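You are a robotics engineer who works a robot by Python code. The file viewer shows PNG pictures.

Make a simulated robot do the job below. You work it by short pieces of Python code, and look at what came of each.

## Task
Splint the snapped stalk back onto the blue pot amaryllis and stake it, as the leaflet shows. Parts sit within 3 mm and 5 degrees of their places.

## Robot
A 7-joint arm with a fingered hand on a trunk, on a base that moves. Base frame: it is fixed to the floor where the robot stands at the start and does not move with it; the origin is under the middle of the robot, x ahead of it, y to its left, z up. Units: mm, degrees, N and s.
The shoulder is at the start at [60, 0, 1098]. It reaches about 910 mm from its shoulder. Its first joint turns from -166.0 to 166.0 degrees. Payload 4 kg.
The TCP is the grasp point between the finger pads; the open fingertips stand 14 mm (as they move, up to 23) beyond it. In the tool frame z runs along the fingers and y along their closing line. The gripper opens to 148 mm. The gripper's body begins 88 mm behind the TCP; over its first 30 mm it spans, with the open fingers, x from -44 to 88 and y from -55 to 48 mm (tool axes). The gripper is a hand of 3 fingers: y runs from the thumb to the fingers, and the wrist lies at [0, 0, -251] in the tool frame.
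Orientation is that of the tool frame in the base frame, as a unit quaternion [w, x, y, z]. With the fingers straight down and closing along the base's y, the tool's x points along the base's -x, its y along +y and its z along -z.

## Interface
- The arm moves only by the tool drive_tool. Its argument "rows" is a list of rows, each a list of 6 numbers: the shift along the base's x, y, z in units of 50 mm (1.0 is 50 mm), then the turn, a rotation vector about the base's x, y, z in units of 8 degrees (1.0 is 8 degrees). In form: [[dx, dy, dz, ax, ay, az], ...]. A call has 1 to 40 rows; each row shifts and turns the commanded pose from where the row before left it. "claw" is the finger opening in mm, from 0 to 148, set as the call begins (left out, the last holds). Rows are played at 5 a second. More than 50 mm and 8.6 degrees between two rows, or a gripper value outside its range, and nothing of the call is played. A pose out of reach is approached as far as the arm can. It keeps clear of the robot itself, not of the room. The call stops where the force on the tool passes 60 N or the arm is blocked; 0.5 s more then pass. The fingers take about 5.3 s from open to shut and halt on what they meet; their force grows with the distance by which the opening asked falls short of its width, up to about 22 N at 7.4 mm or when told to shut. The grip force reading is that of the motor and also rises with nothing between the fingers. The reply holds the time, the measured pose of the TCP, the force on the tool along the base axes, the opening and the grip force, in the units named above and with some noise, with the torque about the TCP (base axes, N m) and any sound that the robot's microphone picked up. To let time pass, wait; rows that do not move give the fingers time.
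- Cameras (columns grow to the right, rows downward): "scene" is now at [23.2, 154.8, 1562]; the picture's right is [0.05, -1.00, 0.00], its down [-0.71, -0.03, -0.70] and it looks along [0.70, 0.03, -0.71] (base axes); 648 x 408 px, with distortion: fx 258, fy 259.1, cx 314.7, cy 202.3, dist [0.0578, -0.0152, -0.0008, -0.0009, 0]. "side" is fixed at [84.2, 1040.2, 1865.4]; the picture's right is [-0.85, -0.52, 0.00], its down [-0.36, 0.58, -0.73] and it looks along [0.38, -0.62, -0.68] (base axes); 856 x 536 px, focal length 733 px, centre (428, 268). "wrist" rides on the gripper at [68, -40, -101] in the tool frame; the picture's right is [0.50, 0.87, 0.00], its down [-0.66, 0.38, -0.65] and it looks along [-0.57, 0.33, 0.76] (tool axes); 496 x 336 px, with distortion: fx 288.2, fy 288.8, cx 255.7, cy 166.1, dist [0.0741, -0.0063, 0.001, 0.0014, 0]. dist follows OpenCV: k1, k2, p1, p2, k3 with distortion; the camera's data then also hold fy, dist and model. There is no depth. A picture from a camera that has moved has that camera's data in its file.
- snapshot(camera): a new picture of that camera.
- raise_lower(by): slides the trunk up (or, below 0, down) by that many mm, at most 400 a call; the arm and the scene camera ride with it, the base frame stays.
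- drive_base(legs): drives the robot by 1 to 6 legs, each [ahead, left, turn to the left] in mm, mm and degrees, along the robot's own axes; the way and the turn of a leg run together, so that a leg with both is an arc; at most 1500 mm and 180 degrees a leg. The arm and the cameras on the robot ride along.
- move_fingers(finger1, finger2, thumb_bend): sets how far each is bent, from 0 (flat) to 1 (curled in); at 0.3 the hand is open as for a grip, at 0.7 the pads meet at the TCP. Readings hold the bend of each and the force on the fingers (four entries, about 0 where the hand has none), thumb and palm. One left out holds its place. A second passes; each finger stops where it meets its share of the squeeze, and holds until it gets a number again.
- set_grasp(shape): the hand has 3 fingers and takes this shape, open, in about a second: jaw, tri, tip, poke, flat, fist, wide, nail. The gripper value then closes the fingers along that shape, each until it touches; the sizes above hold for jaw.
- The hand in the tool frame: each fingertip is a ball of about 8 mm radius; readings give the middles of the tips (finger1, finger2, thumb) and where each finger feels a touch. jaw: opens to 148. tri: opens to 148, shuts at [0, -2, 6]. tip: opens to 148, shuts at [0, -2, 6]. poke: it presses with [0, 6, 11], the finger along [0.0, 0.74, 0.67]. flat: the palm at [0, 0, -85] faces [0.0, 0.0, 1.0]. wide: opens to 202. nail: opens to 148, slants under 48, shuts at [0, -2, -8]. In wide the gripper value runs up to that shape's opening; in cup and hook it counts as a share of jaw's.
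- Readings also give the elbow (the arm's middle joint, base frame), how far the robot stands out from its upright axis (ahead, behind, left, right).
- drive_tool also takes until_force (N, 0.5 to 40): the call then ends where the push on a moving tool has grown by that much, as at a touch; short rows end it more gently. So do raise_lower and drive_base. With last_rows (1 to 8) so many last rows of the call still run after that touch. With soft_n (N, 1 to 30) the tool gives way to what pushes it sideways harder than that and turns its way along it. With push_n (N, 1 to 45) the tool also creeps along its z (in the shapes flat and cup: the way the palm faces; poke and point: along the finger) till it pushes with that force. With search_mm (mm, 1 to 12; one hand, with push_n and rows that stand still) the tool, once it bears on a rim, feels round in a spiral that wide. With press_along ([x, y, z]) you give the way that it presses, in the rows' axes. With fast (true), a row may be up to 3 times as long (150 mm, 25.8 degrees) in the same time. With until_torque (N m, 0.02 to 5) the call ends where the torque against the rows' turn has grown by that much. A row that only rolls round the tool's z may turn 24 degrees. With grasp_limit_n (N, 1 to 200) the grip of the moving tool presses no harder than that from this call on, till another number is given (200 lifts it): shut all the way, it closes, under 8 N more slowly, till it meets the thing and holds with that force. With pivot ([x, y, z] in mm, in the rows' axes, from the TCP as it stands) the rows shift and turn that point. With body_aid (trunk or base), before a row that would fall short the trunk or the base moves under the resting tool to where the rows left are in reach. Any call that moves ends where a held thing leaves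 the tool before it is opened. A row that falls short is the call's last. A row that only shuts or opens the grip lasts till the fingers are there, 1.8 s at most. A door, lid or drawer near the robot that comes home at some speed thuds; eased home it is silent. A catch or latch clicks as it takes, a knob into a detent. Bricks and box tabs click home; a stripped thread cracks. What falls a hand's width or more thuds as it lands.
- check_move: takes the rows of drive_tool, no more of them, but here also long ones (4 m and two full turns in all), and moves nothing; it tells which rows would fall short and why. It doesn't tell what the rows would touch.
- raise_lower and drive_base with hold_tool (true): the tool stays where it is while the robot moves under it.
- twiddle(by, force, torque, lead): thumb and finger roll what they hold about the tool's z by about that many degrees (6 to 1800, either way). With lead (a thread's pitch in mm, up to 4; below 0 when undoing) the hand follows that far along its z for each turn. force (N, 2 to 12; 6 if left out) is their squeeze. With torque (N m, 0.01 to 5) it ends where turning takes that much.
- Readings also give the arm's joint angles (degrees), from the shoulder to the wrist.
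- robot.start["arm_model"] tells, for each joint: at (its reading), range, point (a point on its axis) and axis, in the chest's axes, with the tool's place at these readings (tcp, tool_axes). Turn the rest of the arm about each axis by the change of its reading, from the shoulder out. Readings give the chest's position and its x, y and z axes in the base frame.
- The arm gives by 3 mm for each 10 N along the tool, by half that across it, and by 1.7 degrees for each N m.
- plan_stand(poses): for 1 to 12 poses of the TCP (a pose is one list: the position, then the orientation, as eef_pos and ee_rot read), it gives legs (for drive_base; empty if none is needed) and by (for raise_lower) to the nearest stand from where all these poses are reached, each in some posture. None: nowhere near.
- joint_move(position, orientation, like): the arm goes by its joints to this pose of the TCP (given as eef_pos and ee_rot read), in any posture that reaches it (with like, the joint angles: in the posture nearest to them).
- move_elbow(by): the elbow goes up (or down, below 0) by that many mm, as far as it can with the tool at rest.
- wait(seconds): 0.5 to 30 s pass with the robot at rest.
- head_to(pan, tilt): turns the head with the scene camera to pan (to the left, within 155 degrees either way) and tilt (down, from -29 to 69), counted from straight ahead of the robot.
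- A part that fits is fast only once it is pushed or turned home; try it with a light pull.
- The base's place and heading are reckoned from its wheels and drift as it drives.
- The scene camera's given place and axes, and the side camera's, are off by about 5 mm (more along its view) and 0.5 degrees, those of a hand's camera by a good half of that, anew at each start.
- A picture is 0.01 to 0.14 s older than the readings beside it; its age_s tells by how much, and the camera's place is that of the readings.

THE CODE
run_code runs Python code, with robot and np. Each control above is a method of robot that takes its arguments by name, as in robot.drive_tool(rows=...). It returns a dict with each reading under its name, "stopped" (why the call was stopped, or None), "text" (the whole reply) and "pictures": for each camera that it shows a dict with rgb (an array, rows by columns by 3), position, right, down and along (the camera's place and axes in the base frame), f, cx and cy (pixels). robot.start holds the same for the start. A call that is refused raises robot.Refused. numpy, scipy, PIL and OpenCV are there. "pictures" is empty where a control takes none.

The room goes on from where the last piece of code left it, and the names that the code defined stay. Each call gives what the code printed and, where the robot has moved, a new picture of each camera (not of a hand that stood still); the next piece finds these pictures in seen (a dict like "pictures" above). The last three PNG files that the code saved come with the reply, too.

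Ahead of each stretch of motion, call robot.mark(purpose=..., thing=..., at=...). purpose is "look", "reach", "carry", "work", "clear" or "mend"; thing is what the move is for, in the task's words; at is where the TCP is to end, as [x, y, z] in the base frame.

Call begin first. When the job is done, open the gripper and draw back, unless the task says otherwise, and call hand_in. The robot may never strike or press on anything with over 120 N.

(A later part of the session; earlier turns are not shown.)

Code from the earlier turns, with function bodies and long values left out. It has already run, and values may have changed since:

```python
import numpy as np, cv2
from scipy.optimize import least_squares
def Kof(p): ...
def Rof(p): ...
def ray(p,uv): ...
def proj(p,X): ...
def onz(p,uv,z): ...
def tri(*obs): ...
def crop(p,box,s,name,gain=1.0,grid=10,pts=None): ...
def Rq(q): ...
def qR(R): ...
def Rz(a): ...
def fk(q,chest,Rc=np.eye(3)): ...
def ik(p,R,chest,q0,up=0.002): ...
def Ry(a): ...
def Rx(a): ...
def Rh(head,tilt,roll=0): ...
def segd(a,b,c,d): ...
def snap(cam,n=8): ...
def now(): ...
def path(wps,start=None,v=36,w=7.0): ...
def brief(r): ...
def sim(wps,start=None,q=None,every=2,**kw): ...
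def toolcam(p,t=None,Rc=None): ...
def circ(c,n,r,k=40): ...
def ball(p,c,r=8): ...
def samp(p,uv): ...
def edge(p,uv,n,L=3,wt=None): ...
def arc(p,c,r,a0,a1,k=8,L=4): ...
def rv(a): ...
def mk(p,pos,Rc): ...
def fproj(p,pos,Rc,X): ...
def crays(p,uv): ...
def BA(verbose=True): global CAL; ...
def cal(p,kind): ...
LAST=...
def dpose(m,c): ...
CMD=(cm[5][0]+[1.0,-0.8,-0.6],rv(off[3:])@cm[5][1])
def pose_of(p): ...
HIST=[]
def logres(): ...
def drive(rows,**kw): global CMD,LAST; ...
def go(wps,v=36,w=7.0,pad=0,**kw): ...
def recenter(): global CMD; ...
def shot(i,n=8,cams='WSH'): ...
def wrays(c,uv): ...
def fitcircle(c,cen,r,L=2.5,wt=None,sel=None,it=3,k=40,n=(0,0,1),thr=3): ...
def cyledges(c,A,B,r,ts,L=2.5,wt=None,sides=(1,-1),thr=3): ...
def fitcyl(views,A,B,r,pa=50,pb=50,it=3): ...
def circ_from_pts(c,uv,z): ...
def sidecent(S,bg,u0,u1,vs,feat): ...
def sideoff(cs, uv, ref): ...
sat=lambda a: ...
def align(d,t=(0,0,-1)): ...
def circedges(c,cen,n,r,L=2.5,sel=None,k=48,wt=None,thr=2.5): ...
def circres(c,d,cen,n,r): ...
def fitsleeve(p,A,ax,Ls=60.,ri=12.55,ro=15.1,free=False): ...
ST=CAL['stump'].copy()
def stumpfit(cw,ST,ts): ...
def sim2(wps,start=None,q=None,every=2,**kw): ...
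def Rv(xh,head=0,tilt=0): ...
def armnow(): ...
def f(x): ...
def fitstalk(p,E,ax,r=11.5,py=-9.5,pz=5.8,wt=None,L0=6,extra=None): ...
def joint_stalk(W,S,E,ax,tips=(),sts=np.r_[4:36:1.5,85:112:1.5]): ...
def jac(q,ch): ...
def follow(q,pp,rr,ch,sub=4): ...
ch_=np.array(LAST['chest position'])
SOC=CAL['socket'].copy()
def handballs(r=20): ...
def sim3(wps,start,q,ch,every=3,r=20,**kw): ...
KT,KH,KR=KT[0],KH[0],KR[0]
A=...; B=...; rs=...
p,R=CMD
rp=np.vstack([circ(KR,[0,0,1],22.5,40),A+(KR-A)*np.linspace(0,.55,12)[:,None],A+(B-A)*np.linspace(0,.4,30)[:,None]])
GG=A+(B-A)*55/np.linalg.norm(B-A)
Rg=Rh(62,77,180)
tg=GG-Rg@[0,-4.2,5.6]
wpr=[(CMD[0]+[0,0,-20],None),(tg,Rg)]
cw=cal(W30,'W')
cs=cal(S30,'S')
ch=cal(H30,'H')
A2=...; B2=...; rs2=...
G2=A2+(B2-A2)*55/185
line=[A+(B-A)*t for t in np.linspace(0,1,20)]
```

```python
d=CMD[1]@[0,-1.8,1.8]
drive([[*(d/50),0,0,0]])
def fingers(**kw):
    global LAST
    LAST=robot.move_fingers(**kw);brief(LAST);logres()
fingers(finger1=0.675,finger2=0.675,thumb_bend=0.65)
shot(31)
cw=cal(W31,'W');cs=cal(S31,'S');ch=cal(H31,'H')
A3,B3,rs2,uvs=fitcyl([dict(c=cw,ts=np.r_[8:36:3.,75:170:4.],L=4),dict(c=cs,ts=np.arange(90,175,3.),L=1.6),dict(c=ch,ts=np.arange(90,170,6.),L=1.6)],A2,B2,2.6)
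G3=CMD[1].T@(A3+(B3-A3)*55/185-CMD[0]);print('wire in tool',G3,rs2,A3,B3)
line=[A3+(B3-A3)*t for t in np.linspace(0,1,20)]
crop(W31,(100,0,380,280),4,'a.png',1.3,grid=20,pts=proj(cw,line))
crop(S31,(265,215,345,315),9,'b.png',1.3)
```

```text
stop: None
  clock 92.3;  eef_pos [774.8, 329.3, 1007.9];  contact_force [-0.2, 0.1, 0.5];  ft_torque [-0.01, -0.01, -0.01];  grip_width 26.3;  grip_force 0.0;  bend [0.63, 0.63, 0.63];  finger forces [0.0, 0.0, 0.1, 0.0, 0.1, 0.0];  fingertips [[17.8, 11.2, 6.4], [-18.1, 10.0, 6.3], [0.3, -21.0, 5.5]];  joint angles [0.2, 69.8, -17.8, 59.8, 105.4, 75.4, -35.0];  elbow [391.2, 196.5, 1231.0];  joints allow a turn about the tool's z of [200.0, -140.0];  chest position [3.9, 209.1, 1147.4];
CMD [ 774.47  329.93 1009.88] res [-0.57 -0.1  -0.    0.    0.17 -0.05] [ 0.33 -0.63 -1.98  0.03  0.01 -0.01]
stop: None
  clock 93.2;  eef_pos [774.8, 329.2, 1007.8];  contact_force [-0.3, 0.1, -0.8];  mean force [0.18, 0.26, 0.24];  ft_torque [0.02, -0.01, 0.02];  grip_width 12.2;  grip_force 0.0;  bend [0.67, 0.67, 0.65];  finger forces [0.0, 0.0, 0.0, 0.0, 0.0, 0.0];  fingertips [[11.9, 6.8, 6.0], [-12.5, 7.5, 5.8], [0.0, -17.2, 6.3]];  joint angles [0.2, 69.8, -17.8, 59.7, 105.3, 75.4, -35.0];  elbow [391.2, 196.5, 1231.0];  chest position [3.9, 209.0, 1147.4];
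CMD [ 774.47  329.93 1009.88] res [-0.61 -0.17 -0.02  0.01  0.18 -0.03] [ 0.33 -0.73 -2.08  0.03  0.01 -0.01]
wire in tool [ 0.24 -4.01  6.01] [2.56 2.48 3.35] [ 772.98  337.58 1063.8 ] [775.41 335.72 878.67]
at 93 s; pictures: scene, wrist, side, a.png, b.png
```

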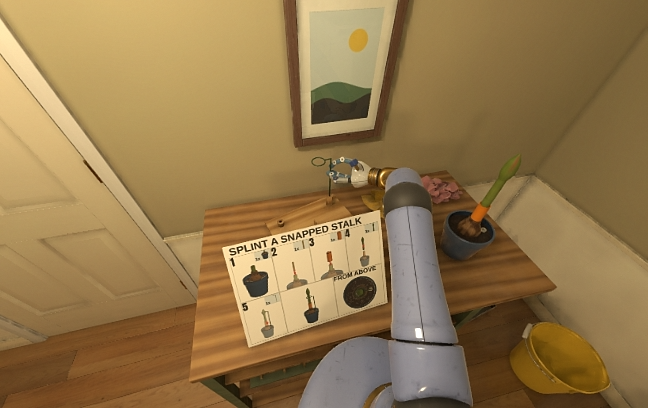

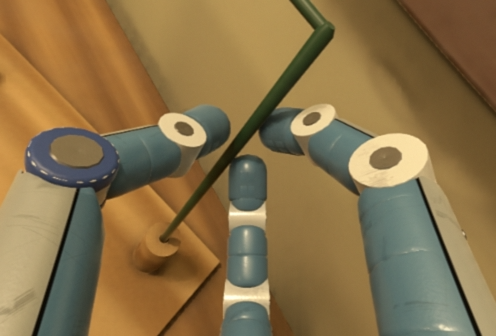

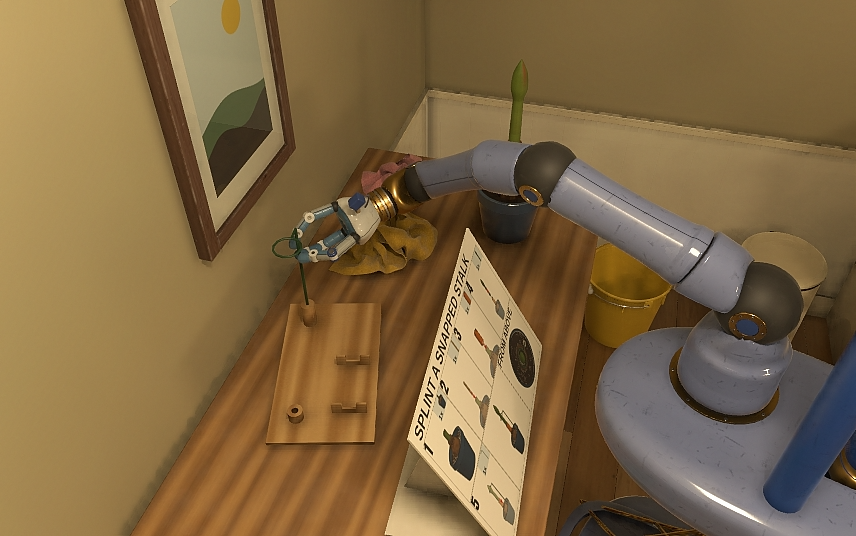

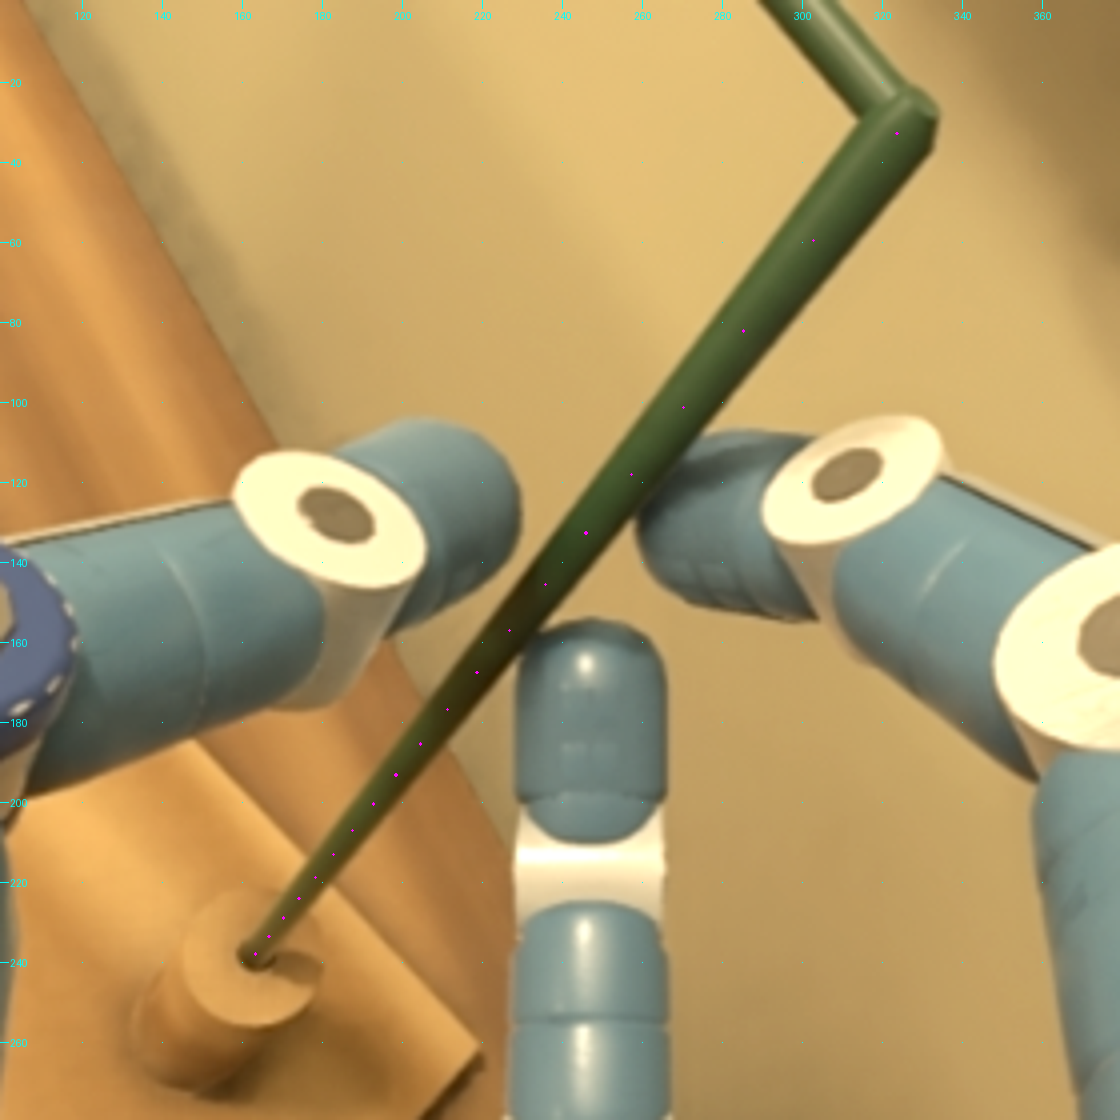

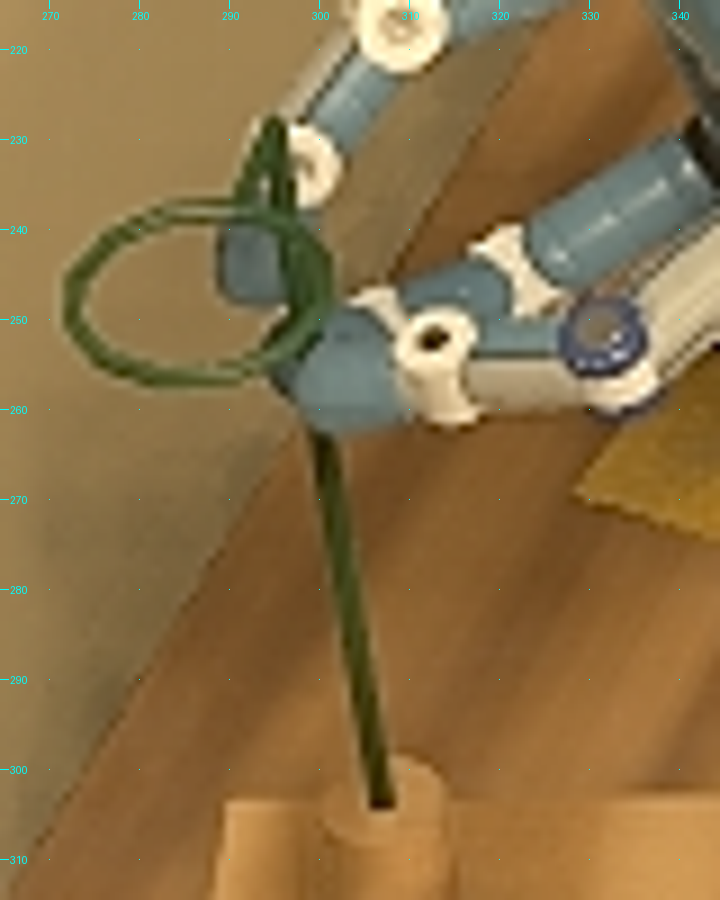

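```python
fingers(thumb_bend=0.70)
shot(32)
cw=cal(W32,'W');cs=cal(S32,'S');ch=cal(H32,'H')
A3,B3,rs2,uvs=fitcyl([dict(c=cw,ts=np.r_[8:36:3.,75:170:4.],L=6),dict(c=cs,ts=np.arange(90,175,3.),L=1.6),dict(c=ch,ts=np.arange(90,170,6.),L=1.6)],A3+CMD[1]@[0,3,0],B3,2.6)
G3=CMD[1].T@(A3+(B3-A3)*55/185-CMD[0]);print('wire in tool',G3,rs2,A3,B3)
crop(W32,(100,0,380,280),4,'a.png',1.3,grid=20,pts=np.vstack([proj(cw,line),uvs[0]]))
```

```text
stop: None
  clock 94.5;  eef_pos [774.7, 329.2, 1008.1];  contact_force [-0.2, 0.1, -0.2];  mean force [-0.43, 0.18, 0.06];  ft_torque [-0.01, 0.06, 0.01];  grip_width 6.1;  grip_force 7.0;  bend [0.66, 0.66, 0.7];  finger forces [4.2, 2.9, 0.0, 0.0, 7.1, 0.0];  fingertips [[11.9, 8.6, 6.6], [-11.7, 7.7, 7.6], [0.6, -8.1, 6.9]];  touch [[12.1, 3.0, 5.6], [-10.6, 1.9, 8.7], [0.4, -2.6, 8.1]];  joint angles [0.2, 69.7, -17.8, 59.8, 105.3, 75.4, -34.9];  elbow [391.2, 196.5, 1231.0];  chest position [3.9, 209.0, 1147.4];
CMD [ 774.47  329.93 1009.88] res [-0.71 -0.2   0.17 -0.01  0.25 -0.03] [ 0.23 -0.73 -1.78 -0.02  0.09  0.03]
wire in tool [ 0.39 -0.25  6.69] [2.54 2.54 3.57] [ 777.83  336.09 1063.8 ] [776.21 335.37 878.67]
at 94 s; pictures: scene, wrist, side, a.png
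```

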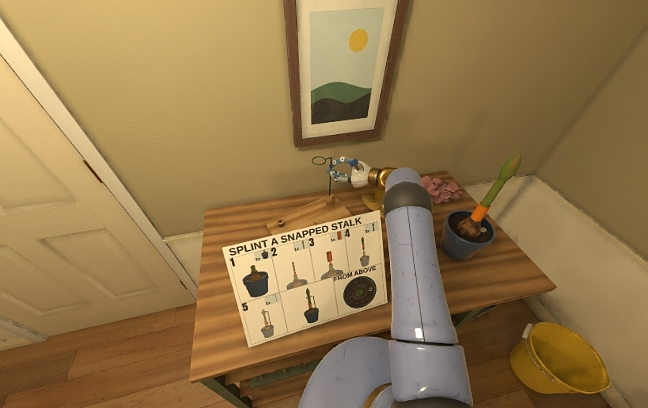

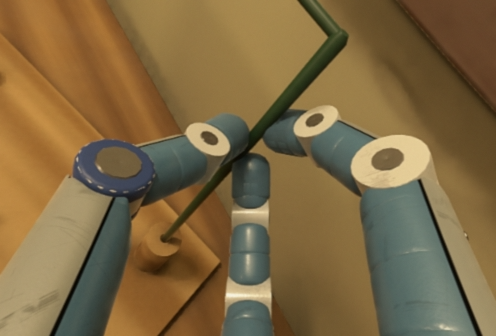

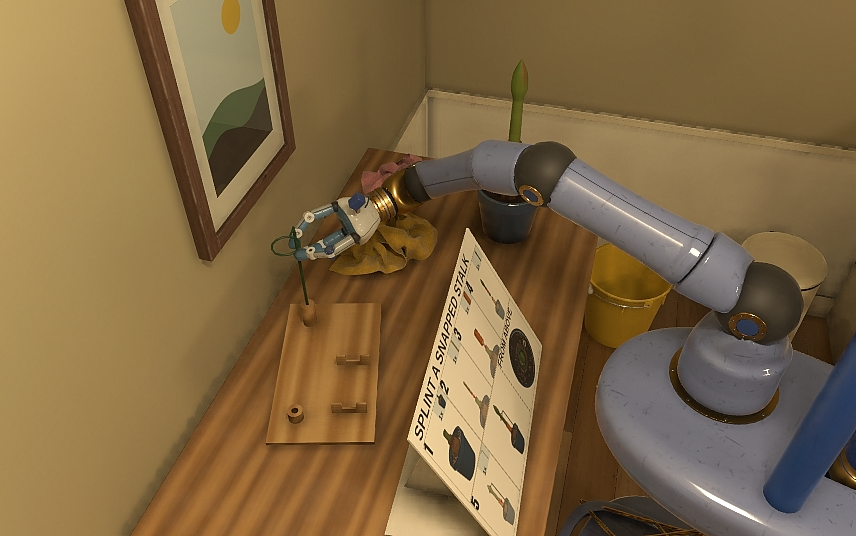

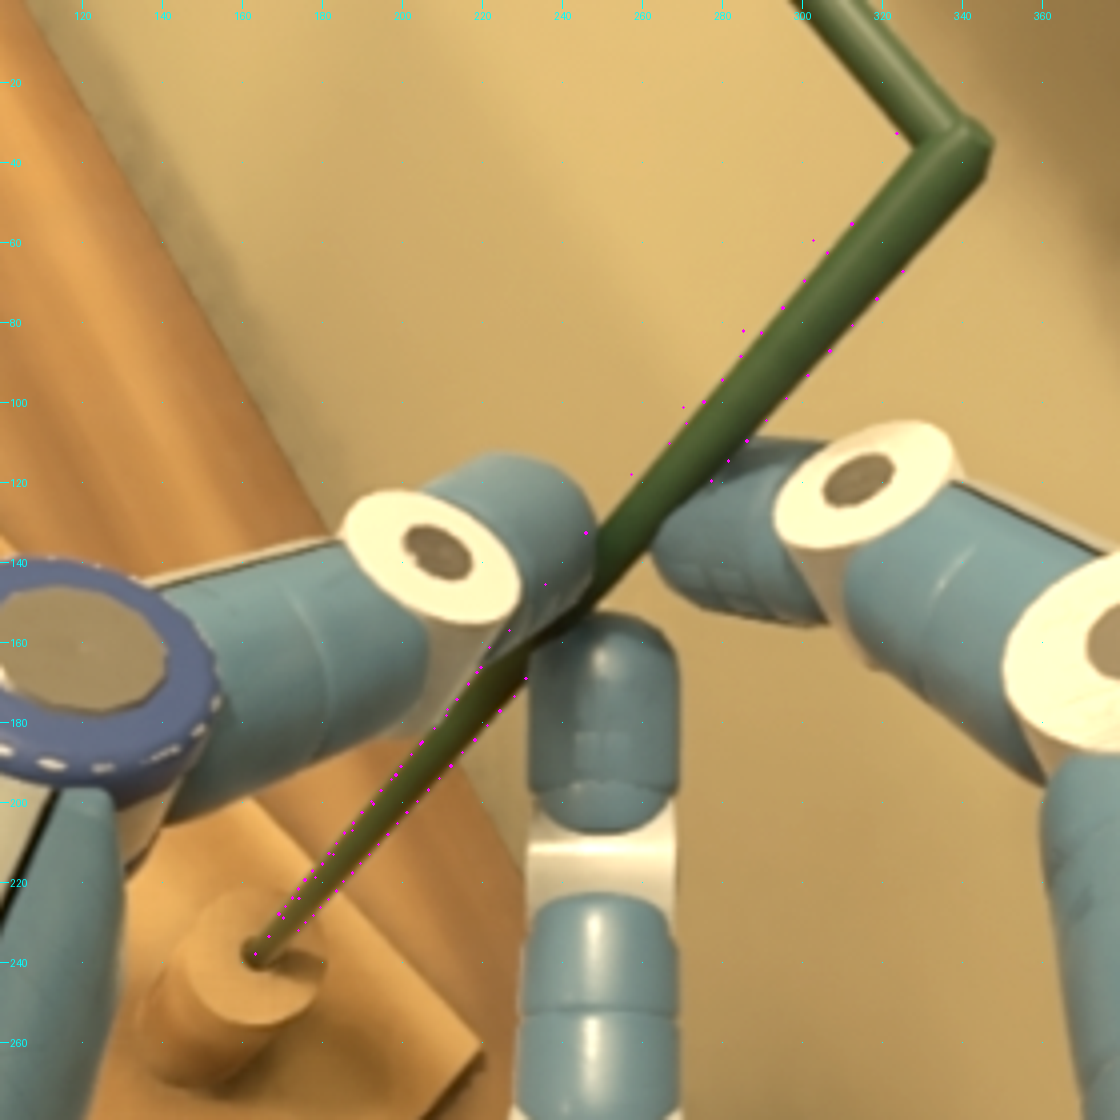

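```python
robot.mark(purpose='carry',thing='ring stake',at=[578,-170,1062])
go([(CMD[0]+[-0.6,0,35],None)],v=10,pad=1)
shot(33)
crop(W33,(100,0,380,300),4,'a.png',1.3,grid=20,pts=uvs[0])
crop(S33,(255,190,345,335),7,'b.png',1.3)
```

```text
stop: None
  clock 96.0;  eef_pos [773.7, 329.6, 1044.7];  contact_force [0.2, 0.9, 0.2];  ft_torque [-0.03, 0.02, 0.01];  grip_width 5.4;  grip_force 8.2;  bend [0.67, 0.67, 0.69];  finger forces [4.3, 4.2, 0.1, 0.0, 8.0, 0.0];  fingertips [[11.8, 7.4, 5.7], [-12.0, 7.3, 5.7], [0.3, -8.6, 5.9]];  touch [[12.1, 1.0, 5.7], [-11.2, 1.2, 8.7], [0.1, -4.1, 6.8]];  joint angles [-0.1, 65.7, -17.9, 61.4, 103.8, 75.3, -32.5];  elbow [383.1, 198.2, 1253.8];  joints allow a turn about the tool's z of [200.0, -140.0];  chest position [3.9, 209.0, 1147.4];
CMD [ 773.87  329.93 1044.88] res [ 0.65 -0.08 -0.65 -0.01  0.19 -0.1 ] [-0.17 -0.33 -0.18  0.03  0.01 -0.01]
at 96 s; pictures: scene, wrist, side, a.png, b.png
```

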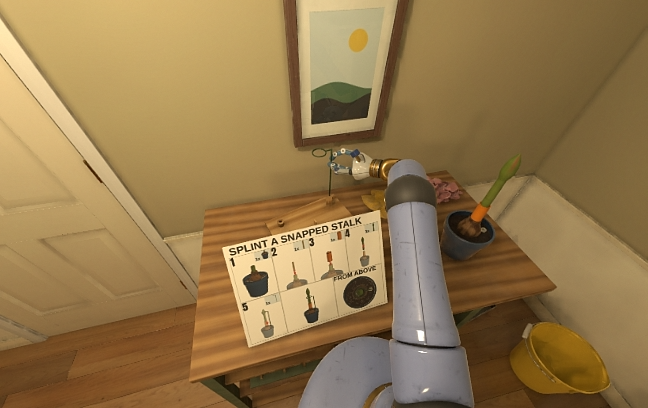

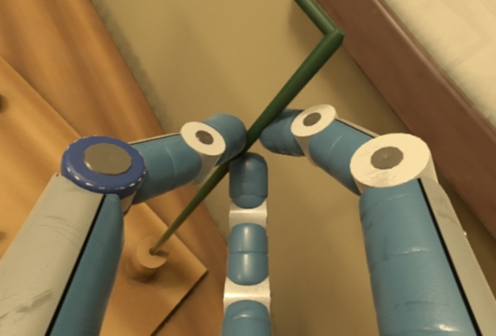

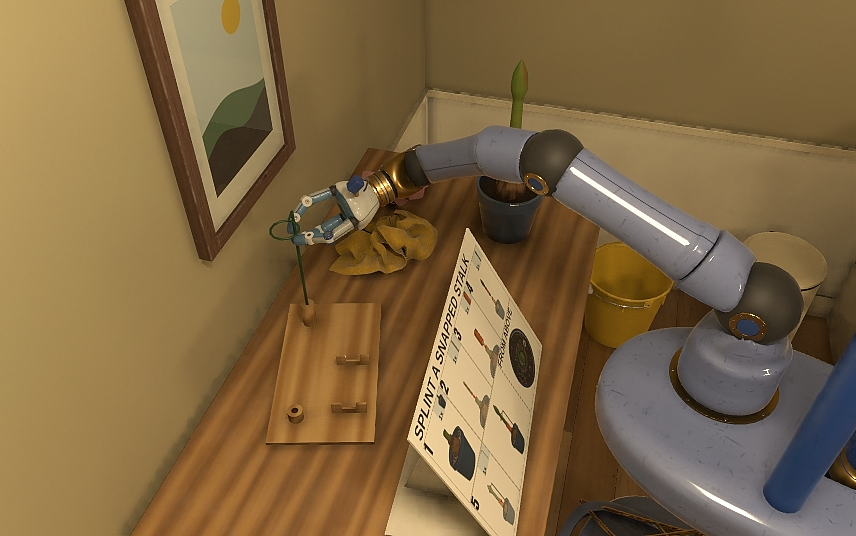

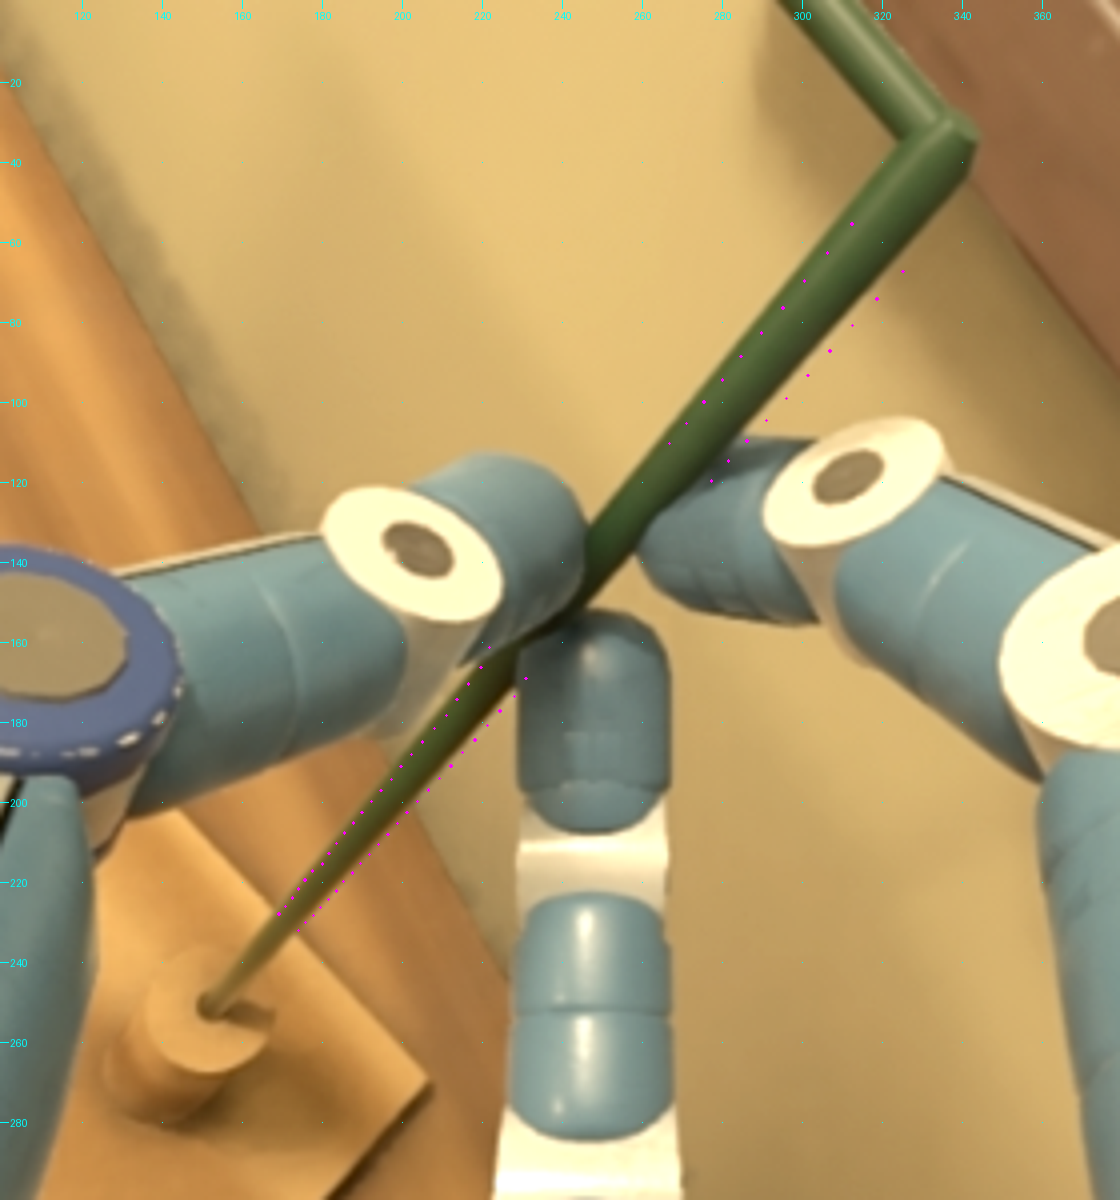

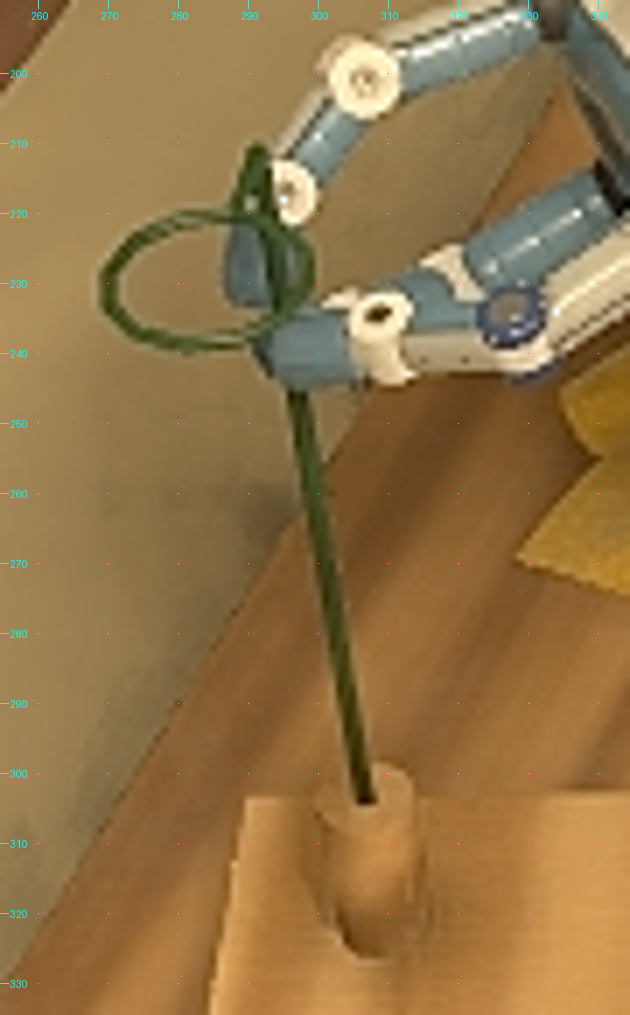

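```python
go([(CMD[0]+[0,0,40],None)],v=16,pad=1)
recenter();shot(34)
crop(W34,(100,0,380,320),3,'a.png',1.3,grid=20,pts=uvs[0])
crop(S34,(250,175,345,335),7,'b.png',1.3)
crop(H34,(300,125,360,210),12,'c.png',1.2)
```

```text
stop: None
  clock 97.4;  eef_pos [773.5, 329.6, 1083.5];  contact_force [0.1, 0.1, 0.0];  ft_torque [0.02, 0.0, -0.04];  grip_width 5.2;  grip_force 7.8;  bend [0.67, 0.67, 0.69];  finger forces [4.1, 3.9, 0.0, 0.0, 8.1, 0.1];  fingertips [[11.9, 7.0, 4.5], [-12.0, 7.3, 5.7], [0.3, -8.6, 5.9]];  touch [[10.7, 0.2, 4.0], [-11.0, 0.7, 7.7], [0.1, -4.1, 6.6]];  joint angles [-1.2, 61.6, -19.9, 62.5, 103.3, 76.2, -29.0];  elbow [372.6, 203.0, 1279.8];  joints allow a turn about the tool's z of [200.0, -140.0];  chest position [4.0, 209.0, 1147.0];
CMD [ 773.87  329.93 1084.88] res [ 0.09 -0.15 -0.99  0.01  0.24 -0.02] [-0.37 -0.33 -1.38  0.03  0.01 -0.01]
recentered by [-0.06 -0.25 -0.63  0.01  0.08 -0.02] 14
at 97 s; pictures: scene, wrist, side, a.png, b.png, c.png
```

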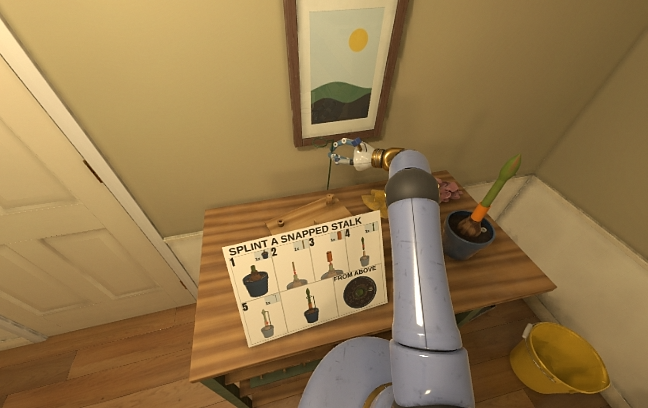

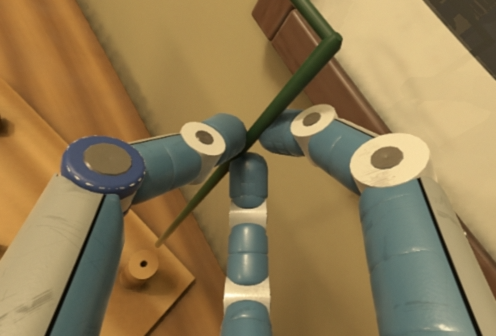

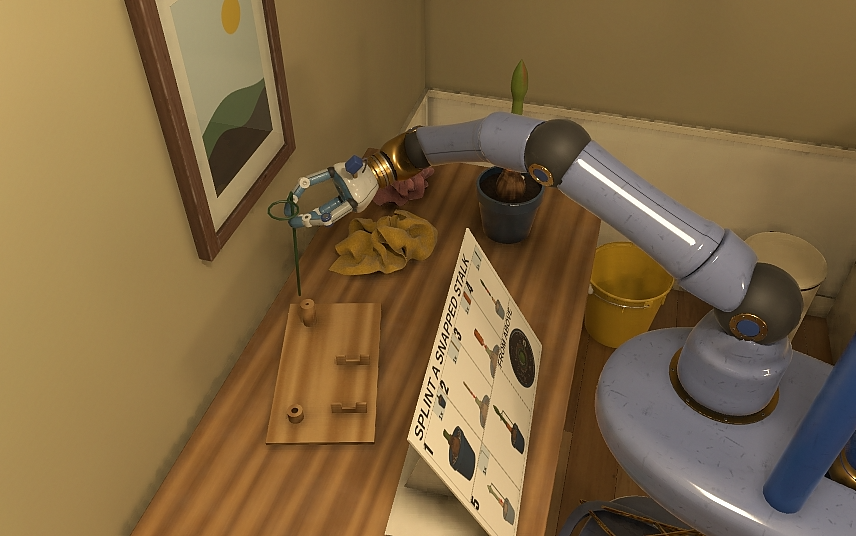

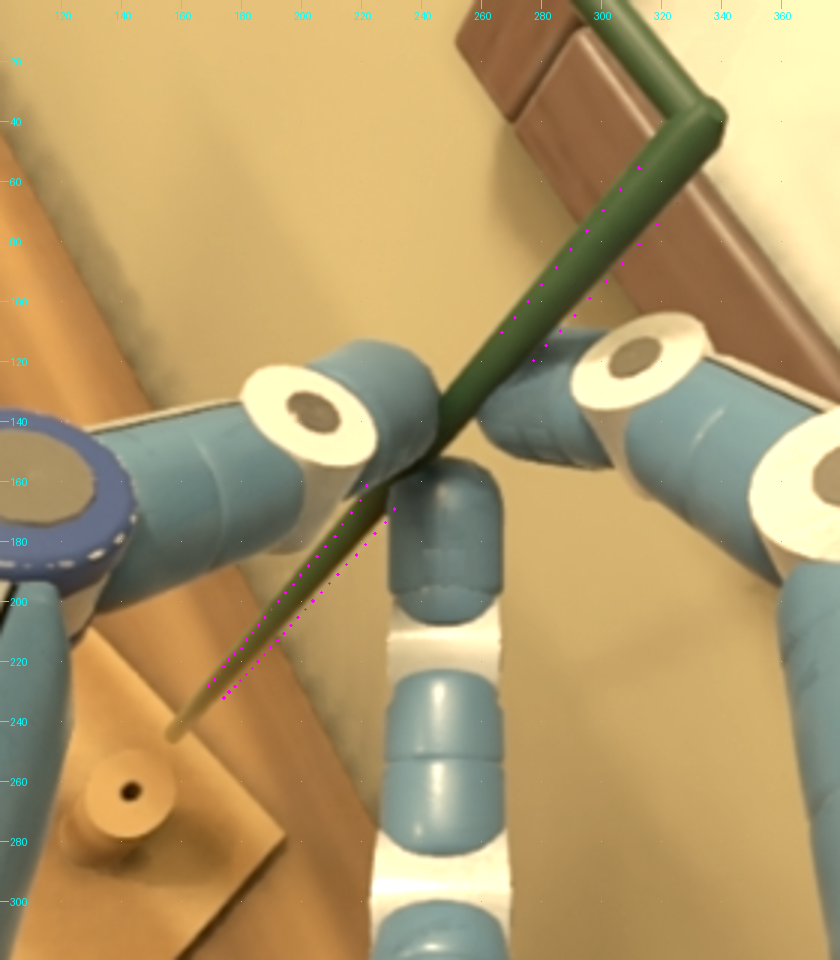

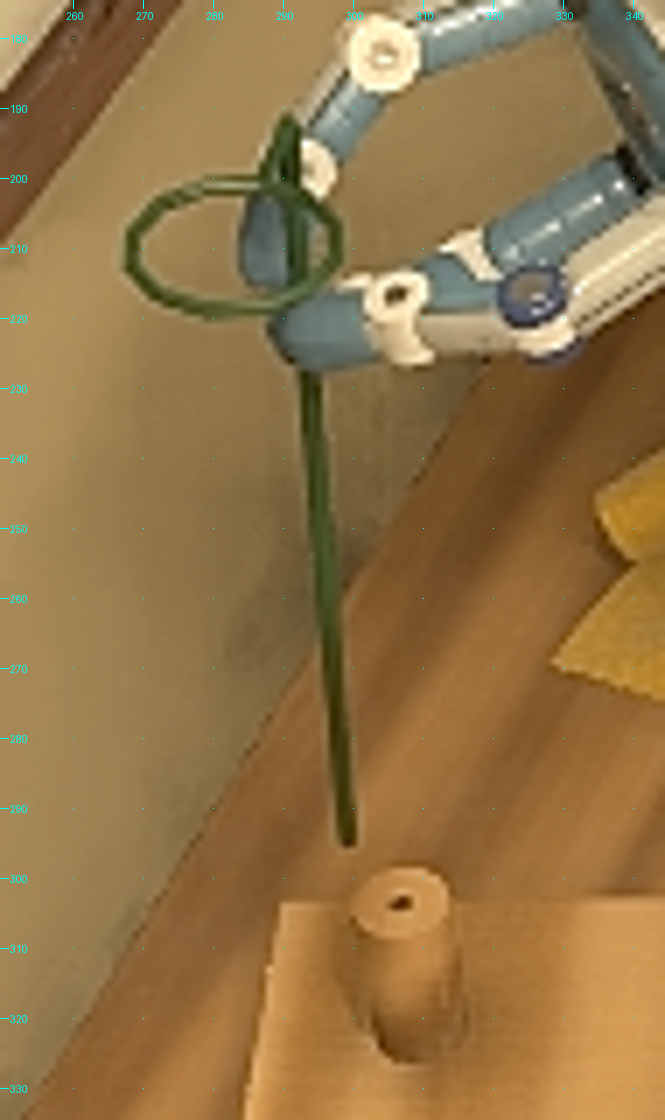

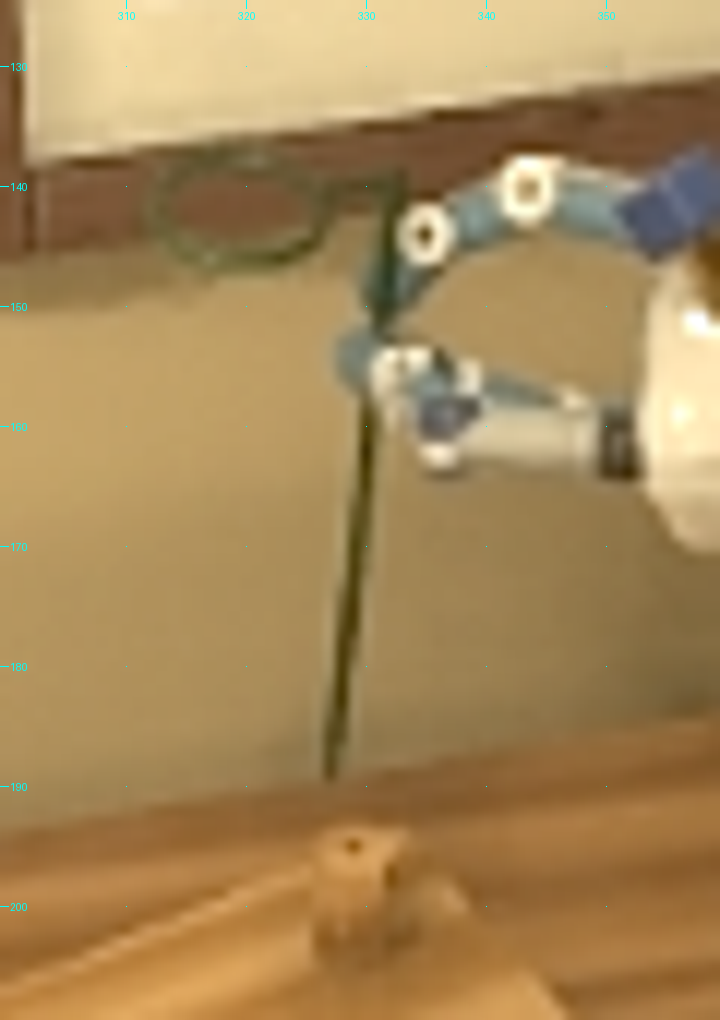

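```python
cw=cal(W34,'W');cs=cal(S34,'S');ch=cal(H34,'H')
KT=tri((cs,(290.4,192.2)),(cw,(331.5,42)),(ch,(332.3,139.6)));KF=tri((cs,(299,294.5)),(ch,(327,189.2)),(cw,(156.3,245)));KR=tri((cs,(282.8,209.9)),(ch,(319.1,141.7)));print(KT,KF,KR)
KT,KF,KR=KT[0],KF[0],KR[0]
A,B,rs,uvs=fitcyl([dict(c=cw,ts=np.r_[8:36:3.,80:225:4.],L=3),dict(c=cs,ts=np.arange(85,225,3.),L=1.6),dict(c=ch,ts=np.arange(90,220,6.),L=1.6)],KT,KF,2.6);print(A,B,rs,np.linalg.norm(A-B))
p,R=CMD;kA=R.T@(A-p);kB=R.T@(B-p);kR=R.T@(KR-p);print('tool',kA,kB,kR,'ring heading',np.degrees(np.arctan2(*(KR-A)[[1,0]])),np.linalg.norm(KR-A),(KR-A)@(A-B)/np.linalg.norm(A-B))
def armdir(W,kA,kB,kR,L=4):
    c=cal(W,'T');up=(kA-kB)/np.linalg.norm(kA-kB);e=kR-kA;h=e@up;e=e-h*up;e/=np.linalg.norm(e);e2=np.cross(up,e);x=np.array([0,h,2.])
    for L in (L,2,1.5):
        a=kA+x[1]*up;n=e*np.cos(x[0])+e2*np.sin(x[0]);u=cyledges(c,a,a+n,2.1,np.arange(5,22,1.),L);u=u[u[:,1]>2.5];d=wrays(c,u)
        def f(x):
            n=e*np.cos(x[0])+e2*np.sin(x[0]);m=np.cross(d,n);m/=np.linalg.norm(m,axis=1)[:,None];return np.abs(m@(kA+x[1]*up-c['position']))-x[2]
        x=least_squares(f,x,loss='soft_l1',f_scale=.1).x
    print('arm: turn',np.degrees(x[0]),'height',x[1],'r',x[2],len(u));return u
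armdir(W34,kA,kB,kR)
def stakeR(kA,kB,kR,head):
    up=(kA-kB)/np.linalg.norm(kA-kB);e=kR-kA;e=e-(e@up)*up;e/=np.linalg.norm(e)
    h=np.array([np.cos(np.radians(head)),np.sin(np.radians(head)),0]);return np.c_[h,np.cross([0,0,1],h),[0,0,1]]@np.c_[e,np.cross(up,e),up].T
Rp=stakeR(kA,kB,kR,88);print('hand heading',np.degrees(np.arctan2(Rp[1,2],Rp[0,2])),np.degrees(np.arcsin(Rp[2,2])))
tp_=SOC-Rp@kB;hov=tp_+[-14,0,ST[2]+205+22-SOC[2]-np.linalg.norm(A-B)];print(tp_,hov)
wpc=[([728,240,1120],Rz(17)@Rp),([632,102,1150],Rz(2)@Rp),([528,-45,1190],Rz(-6)@Rp),([528,-140,1200],Rz(-2)@Rp),(hov,Rp)]
q3,e3=sim3(wpc+[(tp_+[0,0,60],Rp),(tp_-[0,0,50],Rp)],CMD,np.array(LAST['joint angles']),ch_,r=13,every=2,v=30)
print(robot.check_move(rows=path(wpc+[(tp_+[0,0,60],Rp),(tp_-[0,0,60],Rp)],CMD,30)[0])['text'])
```

```text
(array([ 773.15,  334.02, 1137.97]), [array([-0. ,  0.2]), array([-1.9,  0.4]), array([ 0.1, -0.2])]) (array([783.  , 343.79, 904.45]), [array([0.2, 0.3]), array([ 0.2, -0. ]), array([ 0.4, -0.8])]) (array([ 752.57,  377.89, 1140.8 ]), [array([-0.1, -0.4]), array([-0.1,  0.2])])
[ 773.01  333.36 1137.94] [783.63 343.47 904.46] [2.46 2.62 3.35] 233.9388309760536
tool [52.96 -2.51 -9.29] [-171.39    2.43   56.83] [ 62.38 -41.47  19.02] ring heading 114.6595719126304 49.08012768385787 1.8559994352661677
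arm: turn 0.02995957938513803 height 1.039009810814716 r 1.911452094057256 20
hand heading 35.80883753365454 -16.41747126160708
[ 578.13 -169.63 1110.55] [ 564.13 -169.63 1193.02]
0 [ 774.  330. 1084.] [ -1.  62. -20.  62. 103.  76. -29.] 0.0 elb [ 377.  201. 1276.] arm-leaf 88 arm-plant 192 hand-leaf 142 hand-plant 187
2 [ 762.  305. 1096.] [ -0.  57. -21.  69. 103.  76. -30.] 0.0 elb [ 365.  198. 1301.] arm-leaf 107 arm-plant 169 hand-leaf 142 hand-plant 164
4 [ 736.  254. 1116.] [  1.  50. -24.  80. 102.  76. -31.] 0.0 elb [ 341.  190. 1340.] arm-leaf 142 arm-plant 127 hand-leaf 130 hand-plant 121
6 [ 706.  205. 1129.] [  3.  43. -27.  89. 101.  77. -34.] 0.0 elb [ 318.  181. 1370.] arm-leaf 175 arm-plant 95 hand-leaf 118 hand-plant 90
8 [ 672.  156. 1139.] [  5.  38. -30.  98. 102.  78. -37.] 0.0 elb [ 294.  171. 1393.] arm-leaf 209 arm-plant 90 hand-leaf 115 hand-plant 85
10 [ 637.  109. 1148.] [  8.  34. -32. 104. 101.  79. -39.] 0.0 elb [ 274.  159. 1408.] arm-leaf 248 arm-plant 107 hand-leaf 117 hand-plant 96
12 [ 599.   64. 1161.] [ 12.  31. -35. 108.  98.  82. -40.] 0.0 elb [ 255.  147. 1420.] arm-leaf 293 arm-plant 139 hand-leaf 141 hand-plant 78
14 [ 559.   22. 1174.] [ 16.  29. -39. 110.  95.  86. -40.] 0.0 elb [ 236.  135. 1429.] arm-leaf 337 arm-plant 184 hand-leaf 178 hand-plant 77
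16 [ 530.  -29. 1187.] [ 22.  30. -41. 106.  93.  91. -38.] 0.0 elb [ 232.  115. 1426.] arm-leaf 348 arm-plant 220 hand-leaf 226 hand-plant 63
18 [ 528.  -88. 1196.] [ 30.  37. -41.  93.  93.  98. -33.] 0.0 elb [ 247.   76. 1399.] arm-leaf 348 arm-plant 236 hand-leaf 284 hand-plant 29
20 [ 530. -147. 1200.] [ 40.  47. -38.  73.  95. 105. -26.] 0.0 elb [ 254.   22. 1356.] arm-leaf 348 arm-plant 247 hand-leaf 341 hand-plant 28
22 [ 575. -170. 1180.] [ 43.  57. -35.  56.  99. 103. -19.] 0.0 elb [ 267.  -10. 1306.] arm-leaf 332 arm-plant 213 hand-leaf 360 hand-plant 15
24 [ 578. -170. 1120.] [ 43.  61. -34.  59.  99. 101. -26.] 0.0 elb [ 278.  -16. 1282.] arm-leaf 320 arm-plant 200 hand-leaf 348 hand-plant 14
26 [ 578. -170. 1071.] [ 43.  66. -33.  59. 100. 100. -30.] 0.0 elb [ 284.  -23. 1258.] arm-leaf 310 arm-plant 197 hand-leaf 341 hand-plant 14
27 [ 578. -170. 1061.] [ 43.  67. -33.  59. 100. 100. -31.] 0.0 elb [ 285.  -25. 1252.] arm-leaf 308 arm-plant 196 hand-leaf 340 hand-plant 14
every row is in reach
fingertips at the last pose, as now bent (base frame): [[589.0, -171.0, 1061.0], [584.0, -174.0, 1037.0], [578.0, -159.0, 1049.0]]
at 97 s; pictures: scene, wrist, side
```

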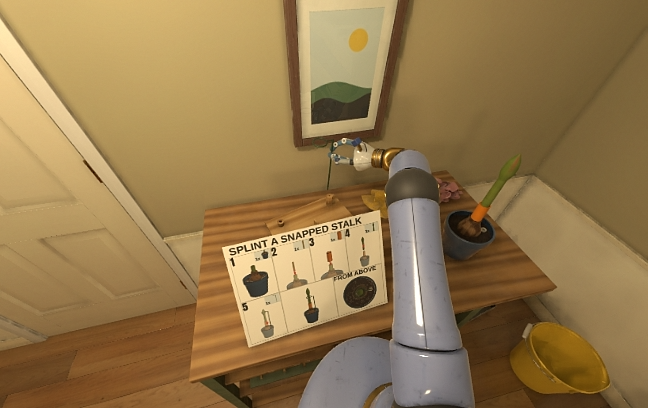

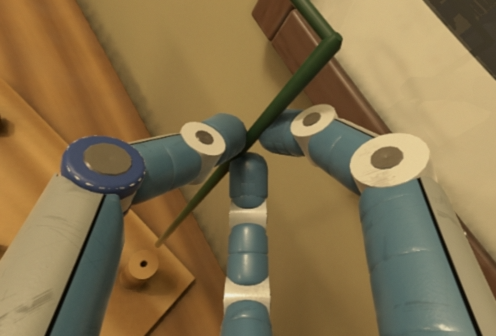

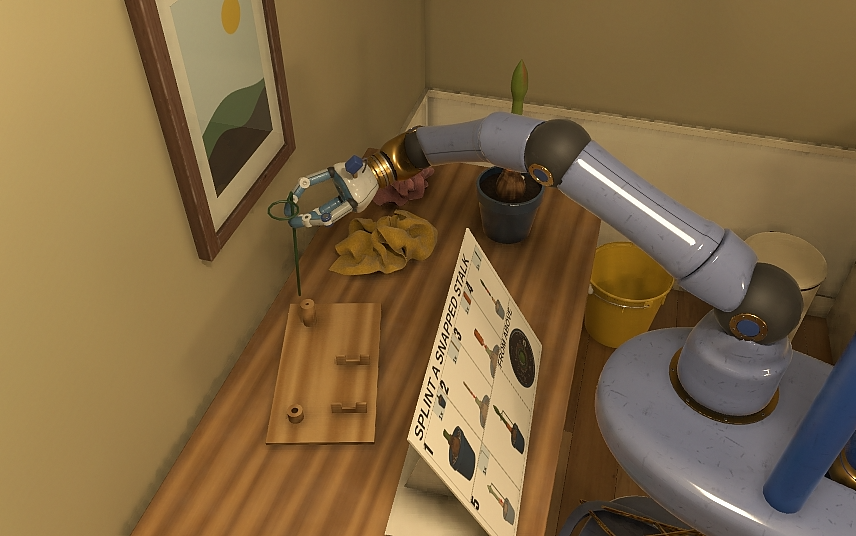

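```python
hov=tp_+[-2,-1,82]
wpc=[([728,240,1120],Rz(17)@Rp),([630,102,1150],Rz(2)@Rp),([520,-45,1190],Rz(-6)@Rp),([524,-148,1200],Rz(-2)@Rp),(hov,Rp)]
HIST.clear();go(wpc,v=30,pad=2);recenter();shot(35)
cw=cal(W35,'W');cs=cal(S35,'S');ch=cal(H35,'H');p,R=CMD
model=lambda p,R:np.vstack([[p+R@(kA+(kB-kA)*t) for t in np.linspace(0,1,24)],circ(p+R@kR,R@(kA-kB),23.5,12)])
crop(W35,(70,0,370,336),3,'a.png',1.3,grid=20,pts=np.vstack([proj(cw,model(p,R)),proj(cw,circ(SOC,[0,0,1],8,12))]))
crop(S35,(480,25,570,195),6,'b.png',1.3,pts=proj(cs,model(p,R)))
crop(H35,(450,120,570,250),8,'c.png',1.2,pts=proj(ch,model(p,R)))
```

```text
stop: None
  clock 102.6;  eef_pos [575.4, -170.7, 1192.2];  contact_force [-0.4, -1.2, 0.3];  mean force [0.43, -0.14, 0.01];  ft_torque [0.02, 0.0, -0.02];  grip_width 4.9;  grip_force 8.0;  bend [0.67, 0.67, 0.69];  finger forces [4.2, 4.0, 0.0, 0.0, 8.1, 0.0];  fingertips [[11.9, 7.0, 4.5], [-12.0, 7.3, 5.7], [0.3, -8.6, 5.9]];  touch [[10.5, 1.1, 4.5], [-11.5, 1.2, 8.2], [-0.4, -3.5, 6.0]];  joint angles [44.8, 55.5, -30.9, 54.7, 95.5, 101.1, -17.9];  elbow [256.1, -15.3, 1312.0];  joints allow a turn about the tool's z of [190.0, -150.0];  chest position [3.7, 209.0, 1147.6];
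CMD [ 576.13 -170.63 1192.55] res [-0.34  0.52  0.76 -0.12 -0.13  0.19] [-0.73 -0.07 -0.35 -0.35 -0.11  0.03]
recentered by [-0.53  0.23  0.21 -0.24 -0.12  0.11] 2
at 103 s; pictures: scene, wrist, side, a.png, b.png, c.png
```

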